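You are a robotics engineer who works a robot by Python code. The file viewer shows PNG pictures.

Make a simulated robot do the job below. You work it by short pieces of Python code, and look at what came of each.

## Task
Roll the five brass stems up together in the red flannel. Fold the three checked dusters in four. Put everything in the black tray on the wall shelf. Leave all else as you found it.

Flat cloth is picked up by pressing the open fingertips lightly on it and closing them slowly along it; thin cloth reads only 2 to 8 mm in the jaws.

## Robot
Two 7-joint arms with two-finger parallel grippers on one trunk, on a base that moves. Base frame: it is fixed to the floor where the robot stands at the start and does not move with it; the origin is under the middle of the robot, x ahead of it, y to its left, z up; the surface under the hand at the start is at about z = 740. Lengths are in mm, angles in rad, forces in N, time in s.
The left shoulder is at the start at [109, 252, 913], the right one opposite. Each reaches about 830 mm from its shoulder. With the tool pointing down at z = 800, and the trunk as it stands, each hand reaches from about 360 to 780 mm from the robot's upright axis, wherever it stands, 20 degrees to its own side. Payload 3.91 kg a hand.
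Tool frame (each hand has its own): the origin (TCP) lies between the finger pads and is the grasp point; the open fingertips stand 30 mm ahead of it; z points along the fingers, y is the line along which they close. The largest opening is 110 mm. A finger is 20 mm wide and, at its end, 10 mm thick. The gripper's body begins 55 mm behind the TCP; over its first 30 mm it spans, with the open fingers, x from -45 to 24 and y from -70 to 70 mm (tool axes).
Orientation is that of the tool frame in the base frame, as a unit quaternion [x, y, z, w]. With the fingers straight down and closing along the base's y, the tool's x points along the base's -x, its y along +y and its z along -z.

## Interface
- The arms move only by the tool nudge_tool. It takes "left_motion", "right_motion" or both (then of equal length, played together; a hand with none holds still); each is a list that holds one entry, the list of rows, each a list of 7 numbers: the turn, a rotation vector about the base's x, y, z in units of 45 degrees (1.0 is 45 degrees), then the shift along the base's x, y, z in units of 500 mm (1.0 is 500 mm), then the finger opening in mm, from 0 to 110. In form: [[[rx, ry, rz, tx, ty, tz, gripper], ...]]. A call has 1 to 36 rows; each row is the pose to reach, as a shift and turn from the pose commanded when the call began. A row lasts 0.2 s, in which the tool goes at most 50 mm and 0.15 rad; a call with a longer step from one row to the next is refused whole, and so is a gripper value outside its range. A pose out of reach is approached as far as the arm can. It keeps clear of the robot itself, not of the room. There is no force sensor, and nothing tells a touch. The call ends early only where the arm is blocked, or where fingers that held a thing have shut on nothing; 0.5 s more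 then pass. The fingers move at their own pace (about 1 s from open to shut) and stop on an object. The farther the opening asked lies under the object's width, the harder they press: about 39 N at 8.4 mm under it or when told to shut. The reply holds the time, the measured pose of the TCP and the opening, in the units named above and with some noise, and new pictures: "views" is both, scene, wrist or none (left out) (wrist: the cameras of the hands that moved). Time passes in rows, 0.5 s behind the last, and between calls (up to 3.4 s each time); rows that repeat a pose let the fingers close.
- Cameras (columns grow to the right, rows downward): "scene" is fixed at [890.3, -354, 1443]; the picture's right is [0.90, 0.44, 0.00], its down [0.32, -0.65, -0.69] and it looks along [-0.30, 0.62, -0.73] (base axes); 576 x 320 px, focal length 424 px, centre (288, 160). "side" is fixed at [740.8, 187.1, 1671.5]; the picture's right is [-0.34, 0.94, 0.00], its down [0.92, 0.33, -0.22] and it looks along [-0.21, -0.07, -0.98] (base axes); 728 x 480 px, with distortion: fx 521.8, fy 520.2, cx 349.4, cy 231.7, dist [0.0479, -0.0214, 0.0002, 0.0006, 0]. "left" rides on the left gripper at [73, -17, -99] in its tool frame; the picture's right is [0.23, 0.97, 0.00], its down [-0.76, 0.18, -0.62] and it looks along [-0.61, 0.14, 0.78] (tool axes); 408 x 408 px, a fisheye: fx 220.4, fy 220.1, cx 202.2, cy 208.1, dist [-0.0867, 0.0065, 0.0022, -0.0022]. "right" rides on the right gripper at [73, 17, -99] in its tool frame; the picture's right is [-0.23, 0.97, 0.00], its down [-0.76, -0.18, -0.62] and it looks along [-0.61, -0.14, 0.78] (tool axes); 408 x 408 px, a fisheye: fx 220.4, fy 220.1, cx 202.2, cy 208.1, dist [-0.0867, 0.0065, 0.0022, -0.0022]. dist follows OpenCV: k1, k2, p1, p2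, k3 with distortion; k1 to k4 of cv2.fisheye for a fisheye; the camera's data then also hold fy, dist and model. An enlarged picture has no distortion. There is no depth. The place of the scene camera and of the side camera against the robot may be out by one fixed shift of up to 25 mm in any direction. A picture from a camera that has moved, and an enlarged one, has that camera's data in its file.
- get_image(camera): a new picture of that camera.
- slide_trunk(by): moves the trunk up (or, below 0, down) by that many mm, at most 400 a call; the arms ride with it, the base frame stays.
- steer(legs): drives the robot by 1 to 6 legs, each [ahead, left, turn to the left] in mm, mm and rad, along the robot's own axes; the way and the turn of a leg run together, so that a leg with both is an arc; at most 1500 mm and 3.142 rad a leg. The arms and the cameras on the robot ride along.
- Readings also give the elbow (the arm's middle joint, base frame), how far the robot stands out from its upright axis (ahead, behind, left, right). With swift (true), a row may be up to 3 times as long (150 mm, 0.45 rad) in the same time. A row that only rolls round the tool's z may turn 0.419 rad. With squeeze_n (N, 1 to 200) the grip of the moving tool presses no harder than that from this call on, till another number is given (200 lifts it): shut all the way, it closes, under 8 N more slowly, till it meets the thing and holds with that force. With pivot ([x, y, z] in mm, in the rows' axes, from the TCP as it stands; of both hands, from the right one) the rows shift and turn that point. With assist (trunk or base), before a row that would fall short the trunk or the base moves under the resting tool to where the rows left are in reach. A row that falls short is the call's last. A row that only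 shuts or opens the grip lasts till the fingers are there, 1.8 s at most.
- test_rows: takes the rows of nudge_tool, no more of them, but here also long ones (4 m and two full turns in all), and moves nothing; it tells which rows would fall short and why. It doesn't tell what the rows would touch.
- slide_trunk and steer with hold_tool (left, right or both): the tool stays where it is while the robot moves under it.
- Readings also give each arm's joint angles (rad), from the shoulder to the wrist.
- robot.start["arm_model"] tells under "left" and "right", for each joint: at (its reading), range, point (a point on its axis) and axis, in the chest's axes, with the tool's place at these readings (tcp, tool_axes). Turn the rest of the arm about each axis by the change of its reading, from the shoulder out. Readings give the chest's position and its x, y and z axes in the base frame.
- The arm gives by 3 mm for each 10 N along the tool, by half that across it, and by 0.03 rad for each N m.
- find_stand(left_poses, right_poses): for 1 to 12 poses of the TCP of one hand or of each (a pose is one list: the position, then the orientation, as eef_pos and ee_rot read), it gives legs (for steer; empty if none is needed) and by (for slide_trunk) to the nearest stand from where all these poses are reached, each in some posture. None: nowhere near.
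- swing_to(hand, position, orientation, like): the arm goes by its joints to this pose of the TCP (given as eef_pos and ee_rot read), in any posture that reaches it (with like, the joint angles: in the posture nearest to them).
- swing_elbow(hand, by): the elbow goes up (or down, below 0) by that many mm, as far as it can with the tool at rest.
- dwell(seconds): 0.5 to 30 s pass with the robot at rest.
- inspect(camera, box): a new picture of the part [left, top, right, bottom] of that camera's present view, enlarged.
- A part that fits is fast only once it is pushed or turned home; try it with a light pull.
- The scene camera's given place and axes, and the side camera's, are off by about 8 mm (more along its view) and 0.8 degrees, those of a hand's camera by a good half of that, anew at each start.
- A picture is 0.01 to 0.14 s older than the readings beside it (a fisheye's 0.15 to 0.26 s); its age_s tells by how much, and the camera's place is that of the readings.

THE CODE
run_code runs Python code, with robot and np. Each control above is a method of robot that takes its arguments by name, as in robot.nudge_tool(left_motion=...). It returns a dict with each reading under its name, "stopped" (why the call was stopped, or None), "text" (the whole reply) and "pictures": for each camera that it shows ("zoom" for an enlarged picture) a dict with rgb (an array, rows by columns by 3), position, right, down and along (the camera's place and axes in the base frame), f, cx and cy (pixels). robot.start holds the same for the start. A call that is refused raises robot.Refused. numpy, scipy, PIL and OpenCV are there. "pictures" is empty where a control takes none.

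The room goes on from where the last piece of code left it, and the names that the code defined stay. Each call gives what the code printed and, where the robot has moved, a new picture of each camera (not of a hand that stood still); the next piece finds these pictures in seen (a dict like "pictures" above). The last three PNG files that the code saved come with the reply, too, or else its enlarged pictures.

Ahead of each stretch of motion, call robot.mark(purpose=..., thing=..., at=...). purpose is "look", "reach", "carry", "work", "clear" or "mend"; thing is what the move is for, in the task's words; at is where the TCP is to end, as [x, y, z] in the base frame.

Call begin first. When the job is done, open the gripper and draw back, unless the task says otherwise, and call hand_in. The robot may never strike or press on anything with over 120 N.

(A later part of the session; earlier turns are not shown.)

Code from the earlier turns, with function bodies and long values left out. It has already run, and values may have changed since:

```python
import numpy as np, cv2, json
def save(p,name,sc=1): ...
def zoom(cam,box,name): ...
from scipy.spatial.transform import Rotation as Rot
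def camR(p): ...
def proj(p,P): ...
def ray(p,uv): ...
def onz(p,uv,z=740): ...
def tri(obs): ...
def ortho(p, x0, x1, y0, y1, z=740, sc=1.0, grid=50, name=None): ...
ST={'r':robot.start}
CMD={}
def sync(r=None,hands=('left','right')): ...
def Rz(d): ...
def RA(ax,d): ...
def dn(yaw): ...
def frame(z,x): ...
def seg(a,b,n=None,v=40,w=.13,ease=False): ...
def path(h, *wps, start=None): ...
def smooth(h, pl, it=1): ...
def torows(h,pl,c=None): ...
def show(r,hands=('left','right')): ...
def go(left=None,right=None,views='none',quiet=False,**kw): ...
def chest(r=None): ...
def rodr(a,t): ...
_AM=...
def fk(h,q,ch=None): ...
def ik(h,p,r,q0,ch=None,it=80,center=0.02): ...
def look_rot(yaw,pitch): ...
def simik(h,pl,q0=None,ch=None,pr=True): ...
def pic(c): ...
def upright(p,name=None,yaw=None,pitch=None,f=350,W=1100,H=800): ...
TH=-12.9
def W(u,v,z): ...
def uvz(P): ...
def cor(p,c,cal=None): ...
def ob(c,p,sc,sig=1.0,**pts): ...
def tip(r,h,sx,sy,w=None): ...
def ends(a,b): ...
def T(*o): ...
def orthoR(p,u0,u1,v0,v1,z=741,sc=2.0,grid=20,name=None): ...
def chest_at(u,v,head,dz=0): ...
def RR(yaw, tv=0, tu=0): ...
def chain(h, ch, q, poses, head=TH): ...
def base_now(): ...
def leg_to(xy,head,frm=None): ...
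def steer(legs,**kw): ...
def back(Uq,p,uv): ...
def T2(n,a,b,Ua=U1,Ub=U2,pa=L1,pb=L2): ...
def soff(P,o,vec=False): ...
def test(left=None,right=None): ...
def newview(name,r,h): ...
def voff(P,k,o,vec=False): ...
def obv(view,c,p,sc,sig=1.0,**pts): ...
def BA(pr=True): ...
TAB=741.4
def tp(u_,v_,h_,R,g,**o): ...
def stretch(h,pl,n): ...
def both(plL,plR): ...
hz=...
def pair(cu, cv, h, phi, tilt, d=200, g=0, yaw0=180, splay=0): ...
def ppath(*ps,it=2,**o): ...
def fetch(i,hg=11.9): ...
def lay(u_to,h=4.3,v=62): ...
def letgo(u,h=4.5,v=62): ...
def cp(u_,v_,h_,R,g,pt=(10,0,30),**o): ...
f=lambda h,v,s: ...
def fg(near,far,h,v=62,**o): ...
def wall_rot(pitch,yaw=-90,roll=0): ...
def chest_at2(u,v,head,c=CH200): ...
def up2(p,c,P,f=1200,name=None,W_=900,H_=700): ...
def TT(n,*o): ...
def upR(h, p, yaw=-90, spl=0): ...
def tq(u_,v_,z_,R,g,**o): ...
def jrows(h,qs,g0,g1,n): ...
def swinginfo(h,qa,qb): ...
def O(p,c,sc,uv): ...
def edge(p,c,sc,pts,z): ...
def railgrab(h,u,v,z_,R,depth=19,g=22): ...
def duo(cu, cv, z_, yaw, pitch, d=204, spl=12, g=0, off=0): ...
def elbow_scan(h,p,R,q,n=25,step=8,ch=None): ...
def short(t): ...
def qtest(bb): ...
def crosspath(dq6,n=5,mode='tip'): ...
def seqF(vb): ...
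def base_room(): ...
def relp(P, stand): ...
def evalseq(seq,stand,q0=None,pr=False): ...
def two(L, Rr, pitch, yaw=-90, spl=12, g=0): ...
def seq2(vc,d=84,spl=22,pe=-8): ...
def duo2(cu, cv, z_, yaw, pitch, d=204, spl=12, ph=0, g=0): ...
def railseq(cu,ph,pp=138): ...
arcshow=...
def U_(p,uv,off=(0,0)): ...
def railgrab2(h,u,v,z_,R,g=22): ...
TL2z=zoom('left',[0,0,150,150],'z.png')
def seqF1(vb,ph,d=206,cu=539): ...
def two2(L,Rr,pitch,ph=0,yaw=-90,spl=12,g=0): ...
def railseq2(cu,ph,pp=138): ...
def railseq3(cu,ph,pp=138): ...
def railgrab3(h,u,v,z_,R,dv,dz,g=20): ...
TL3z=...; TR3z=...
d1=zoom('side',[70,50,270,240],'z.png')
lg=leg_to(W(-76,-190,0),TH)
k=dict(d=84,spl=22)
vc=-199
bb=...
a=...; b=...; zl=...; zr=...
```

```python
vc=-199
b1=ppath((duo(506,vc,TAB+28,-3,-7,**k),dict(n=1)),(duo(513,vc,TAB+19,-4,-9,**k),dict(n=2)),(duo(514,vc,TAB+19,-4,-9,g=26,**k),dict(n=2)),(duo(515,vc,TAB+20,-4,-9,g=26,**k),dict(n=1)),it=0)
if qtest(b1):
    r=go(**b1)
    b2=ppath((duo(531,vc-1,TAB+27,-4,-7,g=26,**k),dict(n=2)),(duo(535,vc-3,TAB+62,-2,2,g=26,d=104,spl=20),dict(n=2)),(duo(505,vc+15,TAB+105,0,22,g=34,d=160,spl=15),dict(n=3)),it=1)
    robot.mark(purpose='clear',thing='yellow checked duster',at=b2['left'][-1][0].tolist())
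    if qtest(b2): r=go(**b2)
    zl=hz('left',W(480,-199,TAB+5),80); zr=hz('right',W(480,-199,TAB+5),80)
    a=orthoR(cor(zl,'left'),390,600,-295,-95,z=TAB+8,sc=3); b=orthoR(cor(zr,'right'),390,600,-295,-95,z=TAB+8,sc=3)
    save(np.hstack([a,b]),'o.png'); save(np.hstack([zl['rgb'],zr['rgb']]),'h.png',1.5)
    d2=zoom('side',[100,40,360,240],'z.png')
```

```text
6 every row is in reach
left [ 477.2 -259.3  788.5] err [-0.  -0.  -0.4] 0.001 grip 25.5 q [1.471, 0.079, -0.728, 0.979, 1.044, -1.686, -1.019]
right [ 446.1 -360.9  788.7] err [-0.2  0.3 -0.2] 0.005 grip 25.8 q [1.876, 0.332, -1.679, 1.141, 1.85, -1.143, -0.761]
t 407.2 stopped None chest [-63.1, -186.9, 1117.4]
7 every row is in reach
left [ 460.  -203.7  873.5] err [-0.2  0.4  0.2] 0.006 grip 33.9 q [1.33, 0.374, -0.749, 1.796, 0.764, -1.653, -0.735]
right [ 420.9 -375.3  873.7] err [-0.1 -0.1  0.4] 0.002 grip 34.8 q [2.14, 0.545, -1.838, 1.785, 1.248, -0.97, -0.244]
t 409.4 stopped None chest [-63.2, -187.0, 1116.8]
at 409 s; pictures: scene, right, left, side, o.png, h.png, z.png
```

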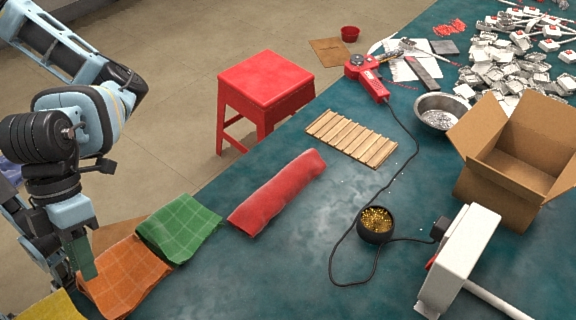

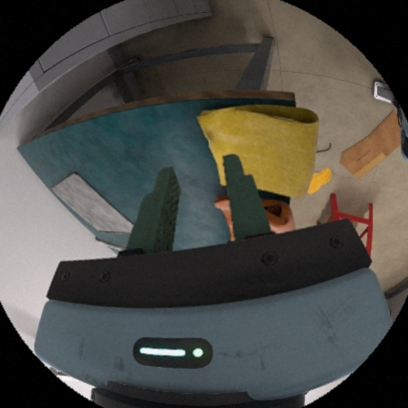

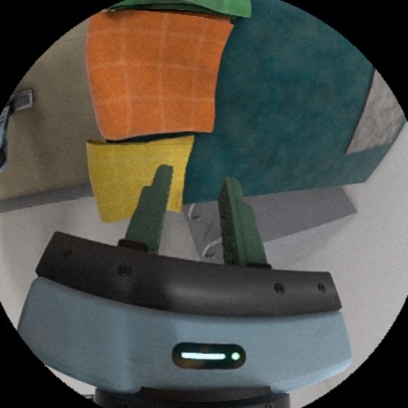

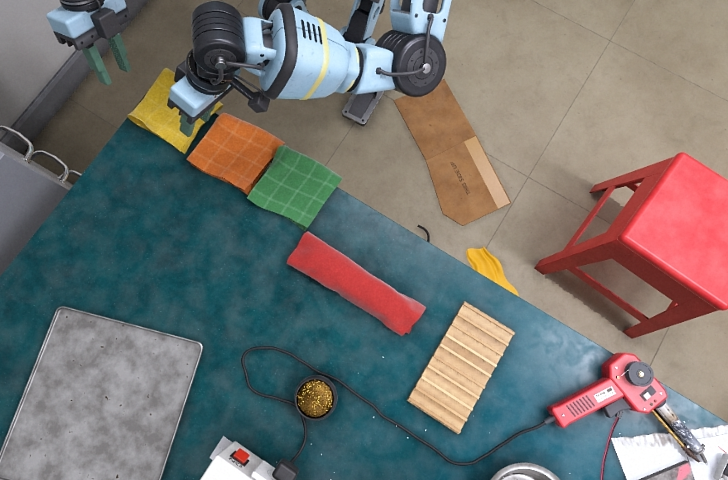

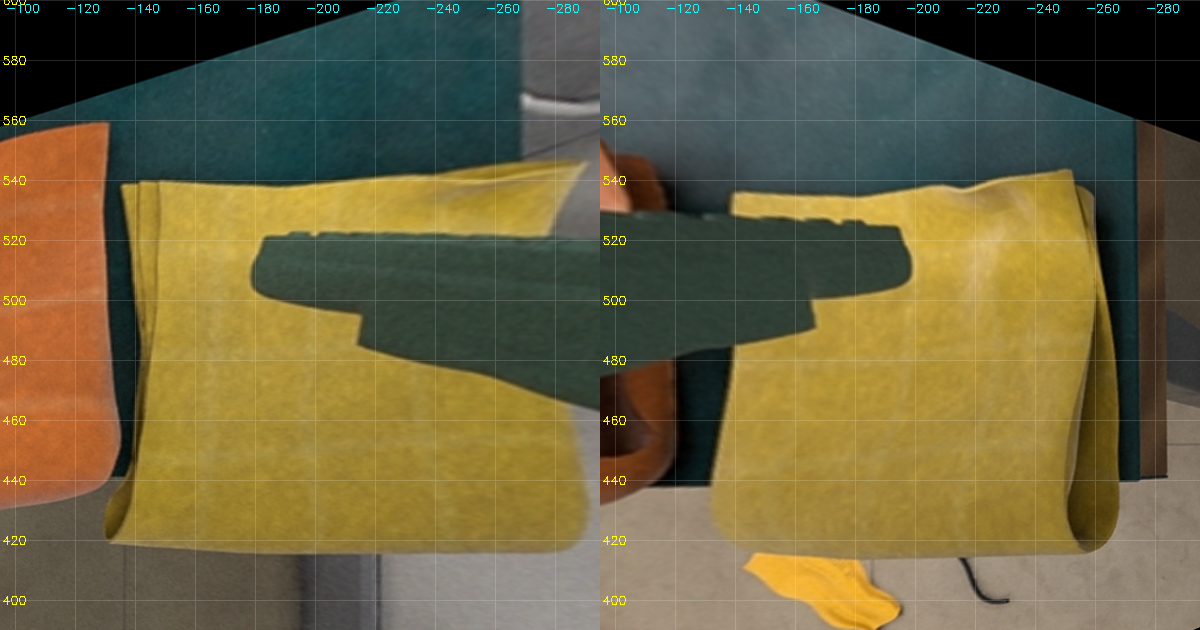

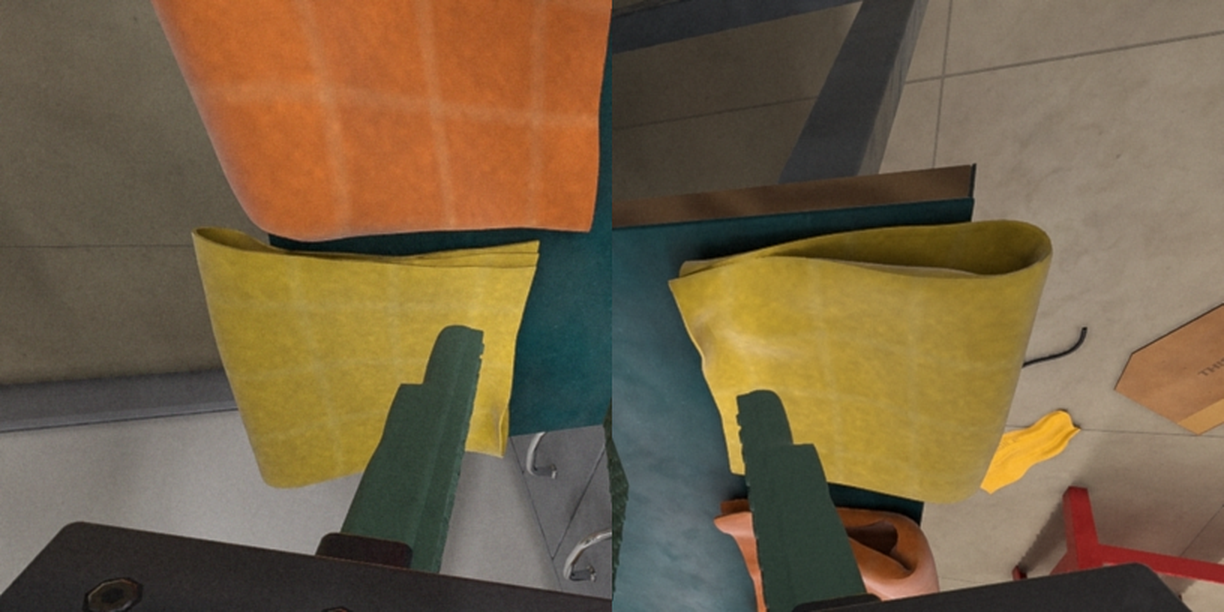

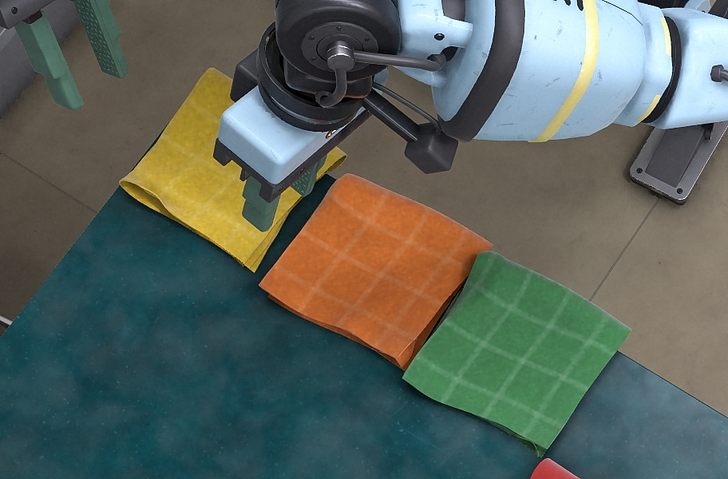

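```python
fb=TT('far back top',O(TL3z,'left',2,(628,463)),O(TR3z,'right',2,(160,648)))
for nm,p,c_ in (('TL2',TL2z,'left'),('TL3',TL3z,'left'),('TR3',TR3z,'right')): print(nm,uvz(cor(p,c_)['position']).round())
def atz(p,c_,sc,uv,z_): return uvz(onz(cor(p,c_),(np.array(uv,float)+.5)/sc-.5,z_))[:2].round().astype(int).tolist()
for z_ in (955,968,980):
    print('z',z_,'near back top',atz(TL2z,'left',2,(676,675),z_),'front rim',atz(TL2z,'left',2,(55,0),z_),atz(TL2z,'left',2,(412,675),z_),'back rim',atz(TL2z,'left',2,(583,0),z_),
      '| far front',atz(TL3z,'left',2,(412,222),z_),'far back',atz(TL3z,'left',2,(628,463),z_),'front rim',atz(TL3z,'left',2,(428,620),z_),atz(TR3z,'right',2,(816,355),z_))
for z_ in (905,915,925):
    print('z',z_,'inner floor corners',atz(TL2z,'left',2,(617,637),z_),atz(TL3z,'left',2,(580,455),z_),'front foot',atz(TL3z,'left',2,(297,195),z_),atz(TL3z,'left',2,(345,600),z_),atz(TL2z,'left',2,(0,205),z_),'shelf front',atz(TL3z,'left',2,(250,0),z_),'shelf back',atz(TL3z,'left',2,(578,395),z_))
pl_=pic('left'); print(proj(cor(pl_,'left'),np.array([W(520,-795,968),W(1000,-795,968)])).round()); pr_=pic('right'); print(proj(cor(pr_,'right'),np.array([W(520,-795,968),W(1000,-795,968)])).round())
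```

```text
far back top [1006.1 -952.6  973.4] [4.2, 4.2]
TL2 [ 660. -593. 1193.]
TL3 [ 872. -535. 1200.]
TR3 [ 503. -690. 1190.]
z 955 near back top [506, -989] front rim [695, -783] [553, -783] back rim [783, -993] | far front [1022, -793] far back [1020, -996] front rim [847, -786] [616, -773]
z 968 near back top [514, -967] front rim [693, -772] [559, -772] back rim [776, -972] | far front [1014, -779] far back [1012, -972] front rim [849, -773] [609, -769]
z 980 near back top [522, -947] front rim [691, -763] [564, -763] back rim [770, -951] | far front [1006, -767] far back [1005, -949] front rim [850, -760] [604, -764]
z 905 inner floor corners [521, -994] [1017, -1002] front foot [1017, -791] [846, -787] [659, -782] shelf front [1065, -784] shelf back [1060, -996]
z 915 inner floor corners [526, -980] [1012, -986] front foot [1012, -782] [847, -779] [659, -776] shelf front [1059, -775] shelf back [1053, -980]
z 925 inner floor corners [531, -966] [1007, -970] front foot [1007, -774] [848, -770] [659, -769] shelf front [1052, -767] shelf back [1047, -965]
[[173. 345.]
 [282. 306.]]
[[2.20602e+05 8.14000e+02]
 [2.20602e+05 1.02000e+02]]
at 409 s; pictures: none, as the robot has not moved
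```

```python
SL,SR=-10,22
def hp(h,u,v,z_,pitch,yaw,g=0,s=None):
    R=upR(h,pitch,yaw,(SL if h=='left' else SR) if s is None else s); return (W(u,v,z_)-R.apply([0,0,30]),R,g)
def pp2(L,Rr,**o): return dict(left=hp('left',*L,**o),right=hp('right',*Rr,**o))
pick=[pp2((420,20,TAB+75,55,0),(410,-225,TAB+65,55,0)),pp2((390,76,TAB+6,90,0),(390,-199,TAB+6,90,0)),pp2((435,76,TAB+6,90,0),(435,-199,TAB+6,90,0)),pp2((440,76,TAB+150,70,0),(440,-199,TAB+150,70,0))]
def trayseq(uL_,uR_):
    return [pp2((uL_-20,-780,1125,60,-85),(uR_-60,-780,1125,60,-85)),pp2((uL_,-905,1075,60,-90),(uR_,-905,1075,60,-90)),pp2((uL_,-875,985,42,-90),(uR_,-875,985,42,-90)),pp2((uL_,-840,948,30,-90),(uR_,-840,948,30,-90)),pp2((uL_,-810,1020,30,-90),(uR_,-810,1020,30,-90))]
def follow(h,seq,q,stand=None,pr=True):
    ch=chest(); x,R,_,_=fk(h,q,ch); cur=[x,Rot.from_matrix(R),0]; lo,hi=_AM[h]['rg'].T; u0,v0,h0=base_room(); out=[]
    for P in seq:
        p,r_,g=(relp(P,stand) if stand else P)[h]; Q,w=simik(h,seg(cur,[p,r_,0],v=60,w=.2),q,ch,pr=False); q=Q[-1]; cur=[p,r_,0]
        el=uvz(fk(h,q,ch)[2][3])
        if stand: el=np.r_[np.array(stand[:2])+Rz(stand[2]-h0).as_matrix()[:2,:2]@(el[:2]-[u0,v0]),el[2]]
        out.append((round(w),round(float(np.minimum(q-lo,hi-q).min()),2),el.round().astype(int).tolist()))
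    if pr: print('  ',h,out,q.round(1))
    return q
qs={h:follow(h,pick,np.array(ST['r'][h+'_joint angles'])) for h in ('left','right')}
for stand in [(215,-345,-62),(240,-400,-62),(255,-450,-62),(250,-440,-50),(300,-500,-62)]:
    print(stand)
    for h in qs: follow(h,trayseq(870,735),qs[h],stand)
```

```text
left [(0, 0.18, [137, 267, 890]), (0, 0.53, [38, 287, 870]), (0, 0.62, [59, 275, 863]), (0, 0.08, [99, 310, 916])] [ 0.9  0.9 -0.9  2.4 -0.3 -1.5 -0.3]
   right [(0, 0.28, [273, -606, 997]), (0, 0.68, [201, -565, 868]), (0, 0.77, [208, -563, 872]), (0, 0.27, [246, -589, 930])] [ 1.4  0.5 -1.5  2.2 -0.2 -1.3 -0.1]
(215, -345, -62)
   left [(0, 0.8, [798, -340, 1061]), (0, 1.03, [762, -444, 1058]), (0, 0.83, [761, -444, 1053]), (0, 0.68, [763, -441, 1056]), (0, 0.55, [776, -423, 1088])] [ 1.9  0.7 -1.   1.2  1.2 -1.5 -1.6]
   right [(0, 0.03, [295, -715, 1160]), (58, 0.0, [303, -709, 1136]), (58, 0.0, [303, -709, 1139]), (58, 0.0, [303, -709, 1132]), (81, 0.0, [302, -707, 1149])] [ 2.2 -0.4 -1.4  0.9  1.1 -1.3  0. ]
(240, -400, -62)
   left [(0, 0.58, [828, -341, 1063]), (0, 0.96, [808, -444, 1042]), (0, 0.77, [808, -442, 1039]), (0, 0.63, [810, -438, 1045]), (0, 0.5, [820, -422, 1079])] [ 1.9  0.9 -1.   1.5  1.2 -1.5 -1.5]
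   right [(0, 0.02, [322, -769, 1155]), (44, 0.0, [325, -758, 1174]), (35, 0.0, [328, -765, 1101]), (35, 0.0, [328, -765, 1088]), (46, 0.0, [324, -756, 1184])] [ 2.4 -0.4 -1.6  0.9  1.3 -1.3  0.3]
(255, -450, -62)
   left [(0, 0.42, [839, -335, 1076]), (0, 0.79, [833, -447, 1035]), (0, 0.74, [833, -443, 1033]), (0, 0.6, [835, -438, 1040]), (0, 0.47, [842, -424, 1074])] [ 1.8  1.1 -0.9  1.7  1.3 -1.5 -1.4]
   right [(0, 0.0, [336, -802, 1203]), (46, 0.0, [339, -806, 1185]), (35, 0.0, [341, -810, 1167]), (39, 0.0, [343, -814, 1135]), (43, 0.0, [343, -814, 1133])] [ 2.1 -0.4 -1.4  1.2  0.9 -1.6  0.3]
(250, -440, -50)
   left [(0, 0.63, [819, -345, 1056]), (0, 0.98, [797, -443, 1046]), (0, 0.79, [797, -441, 1043]), (0, 0.65, [800, -437, 1050]), (0, 0.53, [810, -419, 1086])] [ 1.9  0.7 -1.   1.5  1.2 -1.5 -1.5]
   right [(0, 0.08, [365, -834, 1207]), (0, 0.25, [367, -846, 1176]), (0, 0.27, [367, -857, 1128]), (0, 0.27, [368, -857, 1107]), (0, 0.22, [377, -839, 1153])] [ 2.2 -0.2 -1.5  1.2  1.  -1.6  0.4]
(300, -500, -62)
   left [(44, 0.19, [869, -325, 1107]), (0, 0.51, [879, -458, 1023]), (0, 0.53, [880, -451, 1024]), (0, 0.53, [882, -445, 1034]), (0, 0.42, [888, -432, 1069])] [ 1.7  1.2 -0.8  2.   1.3 -1.6 -1.3]
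   right [(0, 0.02, [368, -837, 1251]), (0, 0.03, [375, -860, 1204]), (0, 0.05, [377, -877, 1150]), (0, 0.05, [378, -879, 1125]), (0, 0.0, [385, -860, 1171])] [ 2.3 -0.4 -1.5  1.3  1.1 -1.6  0.5]
at 409 s; pictures: none, as the robot has not moved
```

```python
def trayseq(uL_,uR_):
    return [pp2((uL_-20,-760,1125,60,-80),(uR_-80,-770,1125,60,-80)),pp2((uL_,-905,1075,60,-90),(uR_,-905,1075,60,-90)),pp2((uL_,-875,990,38,-90),(uR_,-875,990,38,-90)),pp2((uL_,-840,950,18,-90),(uR_,-840,950,18,-90)),pp2((uL_,-815,1020,25,-90),(uR_,-815,1020,25,-90))]
for stand in [(235,-400,-50),(250,-425,-48),(245,-420,-42),(270,-450,-48)]:
  D=Rz(-stand[2]).apply([440-stand[0],-267-stand[1],0])[:2].round()
  for uR_ in (600,728):
    print(stand,D,uR_)
    if uR_==728: follow('left',trayseq(900,uR_),qs['left'],stand)
    follow('right',trayseq(900,uR_),qs['right'],stand)
    qtest(ppath(*pick,*[relp(P,stand) for P in trayseq(900,uR_)],v=60,w=.2))
```

```text
(235, -400, -50) [ 30. 243.] 600
   right [(0, 0.15, [235, -862, 1276]), (0, 0.36, [253, -881, 1221]), (0, 0.47, [249, -901, 1166]), (0, 0.57, [240, -911, 1130]), (0, 0.44, [257, -893, 1179])] [ 2.3  0.2 -1.5  1.8  1.2 -1.6  0.6]
26 every row is in reach
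(235, -400, -50) [ 30. 243.] 728
   left [(0, 0.79, [802, -328, 1058]), (0, 0.84, [765, -449, 1066]), (0, 0.8, [757, -464, 1075]), (0, 0.56, [736, -497, 1099]), (0, 0.52, [768, -449, 1112])] [ 2.1  0.5 -1.1  1.   1.2 -1.5 -1.8]
   right [(0, 0.04, [336, -833, 1153]), (0, 0.27, [352, -816, 1141]), (0, 0.29, [349, -822, 1103]), (0, 0.3, [346, -824, 1084]), (0, 0.25, [357, -810, 1133])] [ 2.1 -0.2 -1.3  1.1  1.  -1.6  0.2]
26 every row is in reach
(250, -425, -48) [ 10. 247.] 600
   right [(84, 0.0, [342, -677, 869]), (54, 0.09, [361, -747, 912]), (49, 0.0, [351, -712, 886]), (82, 0.0, [349, -698, 880]), (111, 0.0, [365, -712, 902])] [ 1.2 -0.4 -0.5  1.9 -0.2 -2.  -0.5]
26 every row is in reach
(250, -425, -48) [ 10. 247.] 728
   left [(0, 0.71, [814, -329, 1056]), (0, 0.87, [784, -447, 1057]), (0, 0.77, [779, -459, 1067]), (0, 0.53, [765, -488, 1089]), (0, 0.51, [789, -444, 1107])] [ 2.   0.5 -1.1  1.1  1.2 -1.5 -1.7]
   right [(0, 0.09, [347, -854, 1215]), (0, 0.34, [362, -851, 1181]), (0, 0.38, [360, -865, 1134]), (0, 0.4, [354, -872, 1106]), (0, 0.34, [367, -852, 1155])] [ 2.2 -0.1 -1.4  1.3  1.1 -1.6  0.4]
26 every row is in reach
(245, -420, -42) [ 43. 244.] 600
   right [(81, 0.0, [358, -659, 864]), (53, 0.08, [381, -722, 900]), (51, 0.0, [367, -689, 876]), (80, 0.0, [361, -675, 867]), (107, 0.0, [376, -685, 884])] [ 1.2 -0.4 -0.4  2.  -0.4 -2.  -0.6]
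27 every row is in reach
(245, -420, -42) [ 43. 244.] 728
   left [(0, 0.8, [793, -327, 1060]), (0, 0.66, [750, -451, 1075]), (0, 0.6, [740, -468, 1086]), (0, 0.45, [707, -510, 1113]), (0, 0.55, [751, -452, 1120])] [ 2.1  0.3 -1.1  0.9  1.2 -1.5 -1.8]
   right [(0, 0.15, [351, -856, 1252]), (0, 0.39, [369, -864, 1201]), (0, 0.47, [367, -882, 1151]), (0, 0.56, [361, -893, 1119]), (0, 0.44, [374, -871, 1166])] [ 2.3  0.1 -1.5  1.4  1.2 -1.6  0.5]
27 every row is in reach
(270, -450, -48) [-22. 249.] 600
   right [(99, 0.0, [347, -683, 853]), (66, 0.04, [381, -749, 901]), (53, 0.0, [362, -711, 870]), (89, 0.0, [353, -704, 861]), (123, 0.0, [369, -718, 879])] [ 1.1 -0.4 -0.6  2.  -0.3 -2.  -0.5]
26 right hand would fall short: row 16..18 (row 16: the arm would meet the robot's body
(270, -450, -48) [-22. 249.] 728
   left [(0, 0.58, [835, -332, 1054]), (0, 0.95, [813, -445, 1046]), (0, 0.73, [811, -456, 1057]), (0, 0.49, [803, -480, 1079]), (0, 0.48, [821, -440, 1102])] [ 2.   0.6 -1.1  1.3  1.2 -1.5 -1.6]
   right [(71, 0.0, [406, -750, 938]), (48, 0.08, [414, -796, 984]), (0, 0.07, [406, -786, 959]), (0, 0.08, [402, -791, 955]), (0, 0.07, [407, -847, 1049])] [ 1.8 -0.2 -1.   1.4  0.6 -1.9  0.2]
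26 every row is in reach
at 409 s; pictures: scene, side
```

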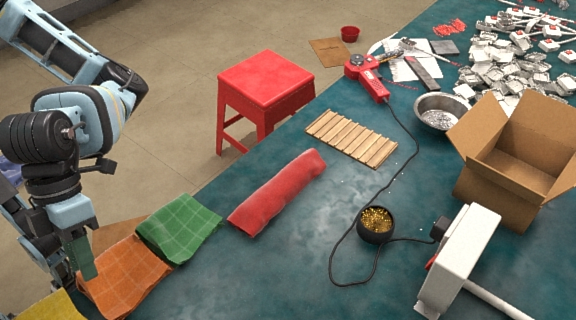

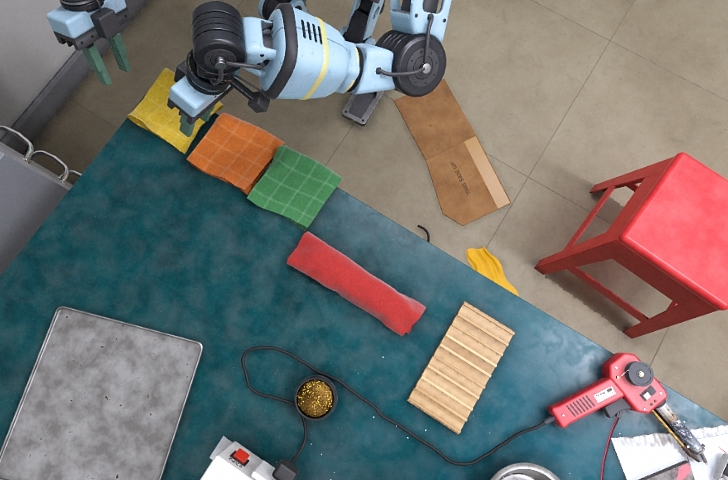

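```python
SL,SR=0,22
bb=ppath(pp2((420,15,TAB+78,55,0),(415,-228,TAB+68,55,0),g=44),pp2((390,76,TAB+7,90,0),(388,-203,TAB+7,90,0),g=54),v=36,w=.13,it=3)
for h in bb: print(h,[ (uvz(p+R.apply([0,0,30]))-[0,0,TAB]).round().astype(int).tolist() for p,R,g in bb[h]])
robot.mark(purpose='reach',thing='green and yellow folded dusters',at=W(405,76,TAB+7).tolist())
if qtest(bb):
    r=go(**bb)
    zl=hz('left',W(425,76,TAB+8),85); zr=hz('right',W(425,-199,TAB+8),85)
    a=up2(zl,'left',W(425,76,TAB+8),f=650,W_=600,H_=500); b=up2(zr,'right',W(425,-199,TAB+8),f=650,W_=600,H_=500)
    save(np.hstack([a['rgb'],b['rgb']]),'h.png')
    d2=zoom('side',[100,10,400,250],'z.png')
    orthoR(cor(d2,'side'),350,580,-290,170,z=TAB+6,sc=2.6,name='o.png');
```

```text
left [[489, -80, 99], [472, -56, 93], [455, -33, 88], [439, -10, 81], [426, 10, 73], [416, 26, 62], [409, 39, 49], [403, 52, 35], [397, 64, 21], [390, 76, 7]]
right [[487, -257, 97], [470, -250, 89], [452, -242, 82], [435, -235, 74], [422, -229, 65], [412, -223, 55], [406, -218, 43], [400, -213, 31], [394, -208, 19], [388, -203, 7]]
10 every row is in reach
left [367.6  -6.2 747.4] err [-0.3  0.1 -1. ] 0.005 grip 54.0 q [0.408, 0.862, -0.864, 1.984, -1.36, -0.963, 0.41]
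right [ 303.2 -289.3  748.4] err [-0.1 -0.1  0. ] 0.006 grip 53.7 q [1.471, 0.354, -2.171, 1.84, -0.902, -1.532, 0.485]
t 412.0 stopped None chest [-63.2, -187.0, 1117.6]
at 412 s; pictures: scene, right, left, side, h.png, z.png, o.png
```

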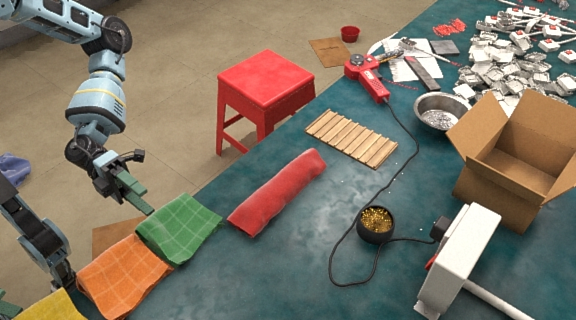

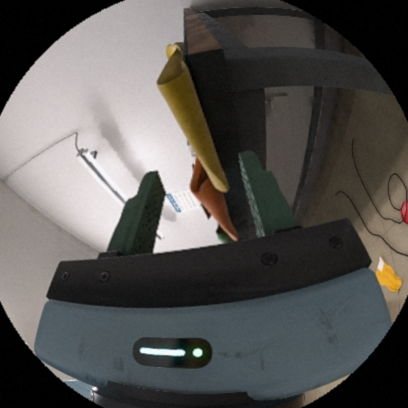

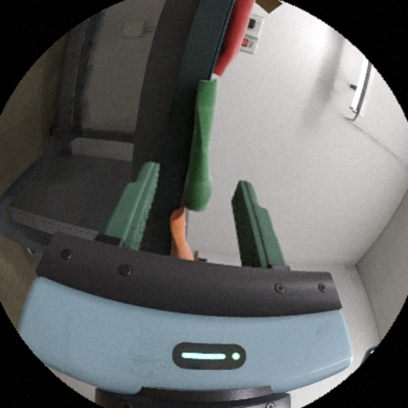

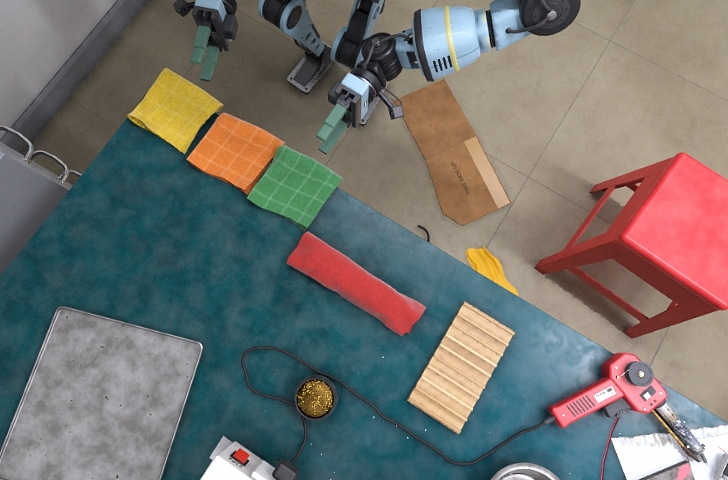

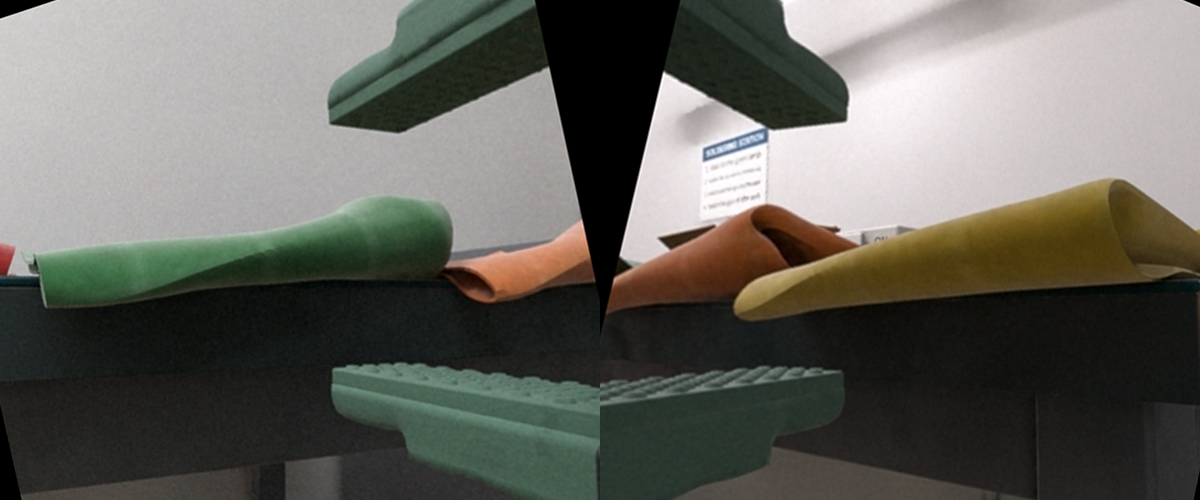

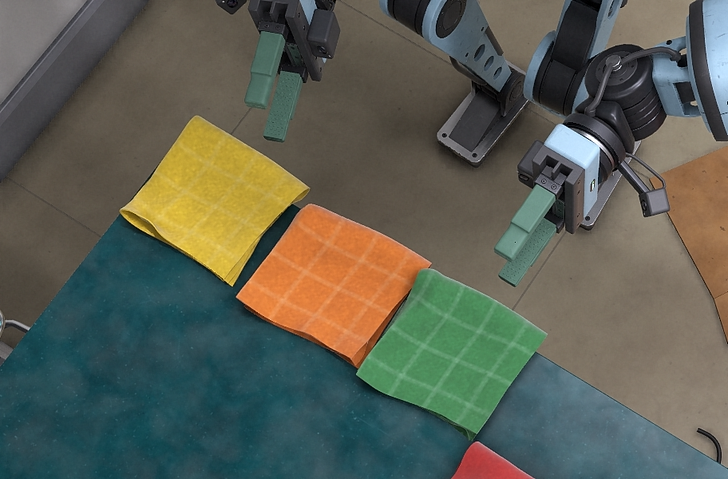

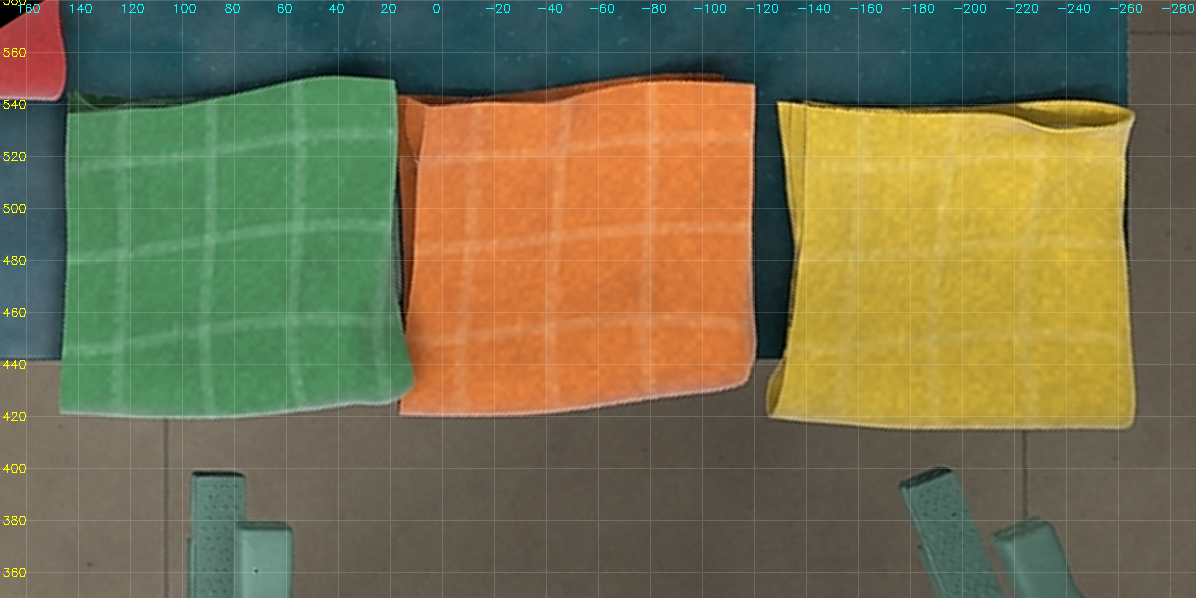

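```python
bb=ppath((pp2((428,73,TAB+7,90,0),(425,-201,TAB+7,90,0),g=54),dict(n=2)),(pp2((438.5,73,TAB+7,90,0),(435.5,-201,TAB+7,90,0),g=48),dict(n=1)),(pp2((439,73,TAB+4.5,90,0),(436,-201,TAB+4.5,90,0)),dict(n=5)),(pp2((439,73,TAB+5,90,0),(436,-201,TAB+5,90,0)),dict(n=1)),it=0)
r=go(**bb)
zl=hz('left',W(430,73,TAB+5),70); zr=hz('right',W(430,-201,TAB+5),70)
a=up2(zl,'left',W(430,73,TAB+5),f=700,W_=600,H_=400); b=up2(zr,'right',W(430,-201,TAB+5),f=700,W_=600,H_=400)
save(np.hstack([a['rgb'],b['rgb']]),'h.png')
if min(r['left_grip_width'],r['right_grip_width'])>2.5:
    bb=ppath(pp2((440,76,TAB+40,86,0),(438,-203,TAB+40,86,0)),pp2((455,76,TAB+170,62,0),(455,-200,TAB+170,62,0)),v=22,w=.1,it=1)
    robot.mark(purpose='carry',thing='green and yellow folded dusters',at=bb['left'][-1][0].tolist())
    if qtest(bb): r=go(**bb)
    zl=hz('left',W(470,73,TAB+110),90); zr=hz('right',W(470,-201,TAB+110),90)
    a=up2(zl,'left',W(470,73,TAB+110),f=520,W_=600,H_=600); b=up2(zr,'right',W(470,-201,TAB+110),f=520,W_=600,H_=600)
    save(np.hstack([a['rgb'],b['rgb']]),'h2.png')
    s2=zoom('scene',[0,60,280,320],'zs.png'); save(s2,'zs.png',1.5)
```

```text
left [414.9 -19.9 745.6] err [-0.1  0.3 -0.8] 0.003 grip 3.6 q [0.515, 0.789, -0.843, 1.878, -1.306, -0.876, 0.389]
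right [ 350.2 -298.4  746.3] err [-0.3 -0.4 -0.1] 0.006 grip 3.9 q [1.513, 0.344, -2.136, 1.73, -0.862, -1.424, 0.55]
t 424.5 stopped None chest [-63.4, -186.8, 1118.5]
9 every row is in reach
left [434.9 -21.4 925.1] err [ 0.2  0.2 -0.4] 0.006 grip 3.3 q [0.997, 1.037, -0.726, 2.424, 0.169, -1.297, -0.449]
right [ 372.4 -302.4  923.9] err [-0.  -0.4 -0.6] 0.003 grip 3.6 q [1.965, 0.517, -1.81, 2.229, 0.159, -1.274, 0.244]
t 426.8 stopped None chest [-63.1, -187.0, 1117.8]
at 429 s; pictures: scene, right, left, side, h.png, h2.png, zs.png
```

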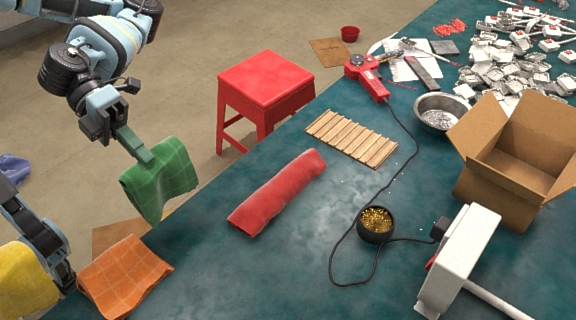

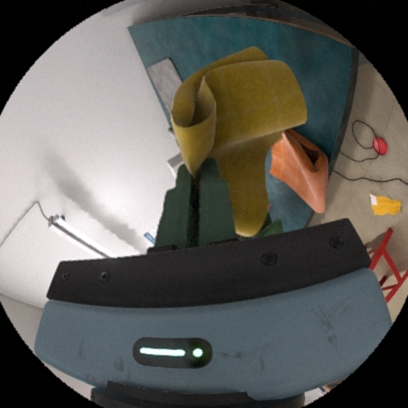

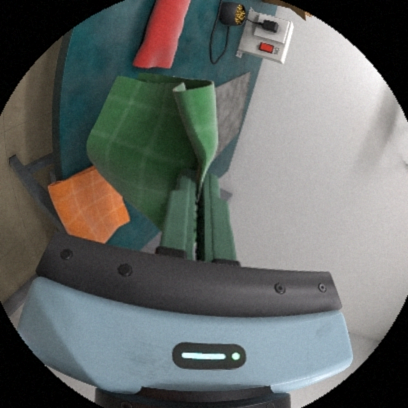

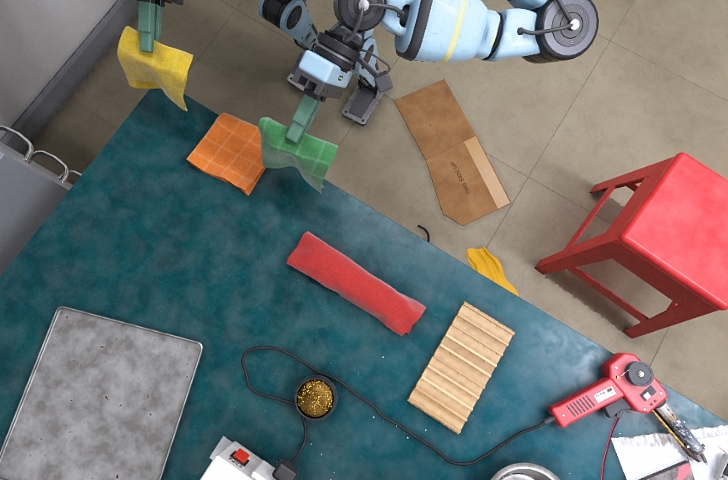

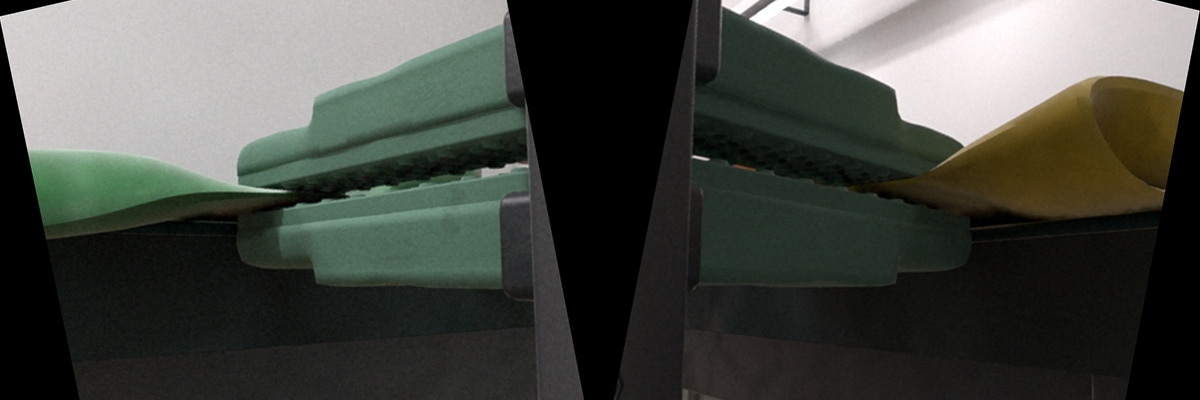

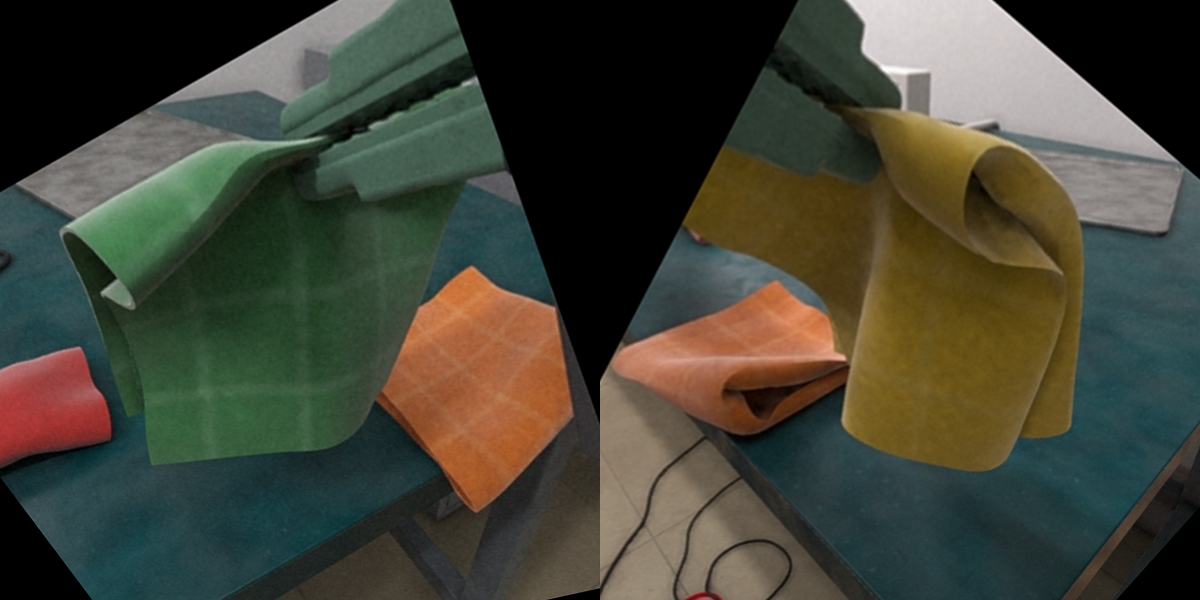

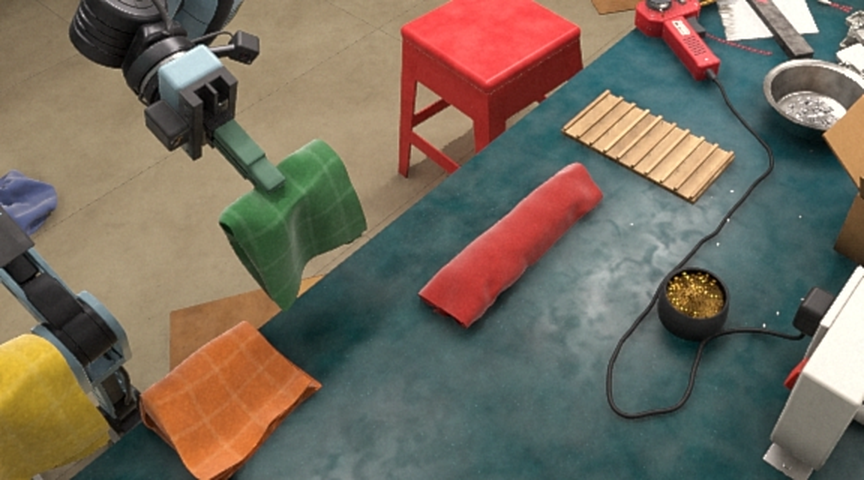

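```python
tipL=CMD['left'][0]+CMD['left'][1].apply([0,0,30]); tipR=CMD['right'][0]+CMD['right'][1].apply([0,0,30])
x=TT('green left corner',U_(a,(152,463)),O(s2,'scene',1.5,(366,237))); print(uvz(x-tipL).round())
x=TT('green left corner b',U_(a,(135,415)),O(s2,'scene',1.5,(366,237))); print(uvz(x-tipL).round())
x=TT('green right low',U_(a,(340,447)),O(s2,'scene',1.5,(286,308))); print(uvz(x-tipL).round())
stand=(235,-400,-50)
bb=ppath(relp(pp2((865,-770,1140,60,-80),(655,-780,1140,60,-80)),stand),v=36,w=.12,it=0)
if qtest(bb):
    r=go(**bb); print(uvz(r['left_elbow']).round(),uvz(r['right_elbow']).round())
    mid=(115,-335,-36)
    l1=leg_to(W(mid[0],mid[1],0),TH+mid[2]); l2=leg_to(W(stand[0],stand[1],0),TH+stand[2],frm=(W(mid[0],mid[1],0)[:2],np.radians(TH+mid[2])))
    lg=leg_to(W(stand[0],stand[1],0),TH+stand[2]); print(lg); arcshow(lg); print(l1,l2); arcshow(l1)
    qtest(ppath(*[relp(P,stand) for P in trayseq(890,735)[1:]],v=40,w=.13))
```

```text
green left corner [475.3 140.9 798.4] [5.7, 5.7]
[  20.   65. -113.]
green left corner b [486.4 137.8 812.3] [2.2, 2.2]
[ 31.  62. -99.]
green right low [462.4  50.3 765.7] [4.8, 4.8]
[   7.  -26. -146.]
8 every row is in reach
left [ 591.8  -69.6 1155.5] err [-0.1  0.1  0.5] 0.006 grip 3.3 q [1.792, 0.763, -0.67, 1.628, 1.197, -1.227, -1.431]
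right [ 424.8 -215.1 1154.4] err [-0.4 -0.1  0.5] 0.003 grip 3.6 q [2.349, -0.031, -1.421, 1.669, 0.75, -1.847, 0.234]
t 431.0 stopped None chest [-63.0, -186.9, 1117.6]
[ 244.  274. 1059.] [ 318. -406. 1200.]
[374.8534070342936, -56.37255066735563, -0.8798120995044334]
[ -72. -198.] 0 [[592.0, 64.0], [462.0, -115.0], [244.0, 274.0], [318.0, -406.0]]
[   2. -216.] -10 [[702.0, -73.0], [542.0, -227.0], [395.0, 195.0], [349.0, -488.0]]
[  72. -245.] -20 [[785.0, -228.0], [601.0, -351.0], [531.0, 90.0], [365.0, -575.0]]
[ 135. -287.] -30 [[841.0, -395.0], [638.0, -484.0], [645.0, -38.0], [367.0, -663.0]]
[ 190. -339.] -40 [[866.0, -569.0], [651.0, -621.0], [736.0, -183.0], [352.0, -750.0]]
[ 235. -400.] -50 [[860.0, -744.0], [639.0, -758.0], [800.0, -342.0], [323.0, -832.0]]
[223.1361469801873, -74.41875688947327, -0.6354660042252274] [132.4215180234546, 34.387294360386875, -0.24434609527920603]
[ -72. -198.] 0 [[592.0, 64.0], [462.0, -115.0], [244.0, 274.0], [318.0, -406.0]]
[ -28. -216.] -7 [[664.0, -39.0], [512.0, -201.0], [345.0, 213.0], [332.0, -471.0]]
[  13. -238.] -14 [[722.0, -151.0], [551.0, -292.0], [437.0, 140.0], [338.0, -538.0]]
[  51. -266.] -21 [[765.0, -270.0], [578.0, -387.0], [520.0, 55.0], [335.0, -604.0]]
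[  85. -299.] -29 [[793.0, -392.0], [592.0, -485.0], [591.0, -39.0], [324.0, -670.0]]
[ 115. -335.] -36 [[805.0, -518.0], [594.0, -585.0], [649.0, -142.0], [305.0, -733.0]]
13 every row is in reach
at 431 s; pictures: scene, right, left, side
```

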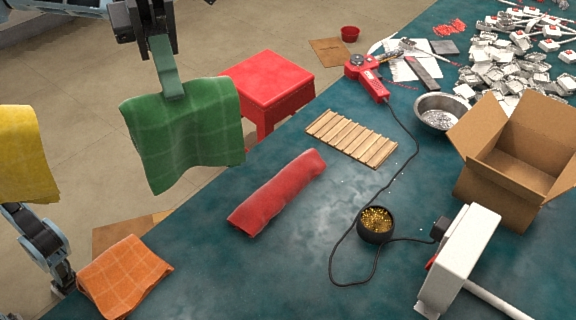

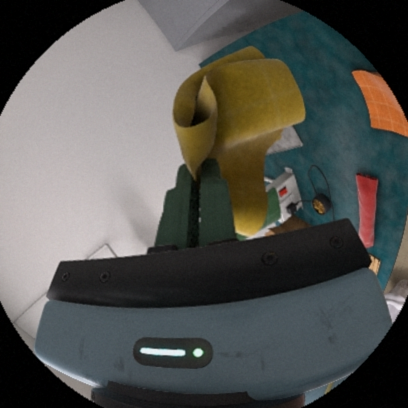

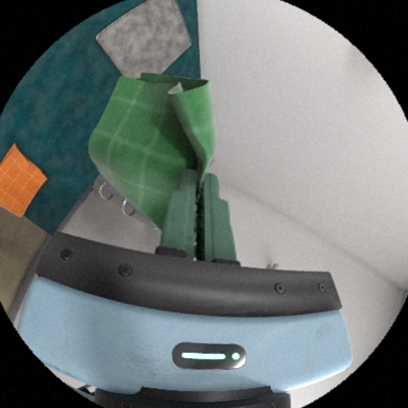

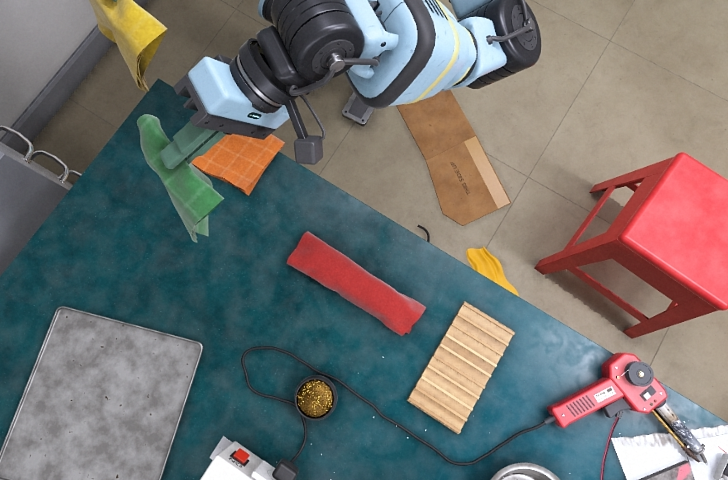

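```python
robot.mark(purpose='carry',thing='green and yellow folded dusters',at=W(890,-880,1090).tolist())
r=steer([lg]); print(uvz(r['left_elbow']).round(),uvz(r['right_elbow']).round())
TL4=pic('left'); TR4=pic('right')
TL4z=hz('left',W(930,-860,950),100,'z.png',2); TR4z=hz('right',W(600,-860,950),100,'z2.png',2)
```

```text
base [ 232.6 -397.8    0. ] room head -50.0 stopped None [700.0, 300.0, 550.0, 310.0]
left [ 856.  -746.6 1154.4] 3.3
right [ 634.5 -759.7 1154.1] 3.6
[ 797. -344. 1058.] [ 318. -832. 1200.]
at 437 s; pictures: scene, right, left, side, z.png, z2.png
```

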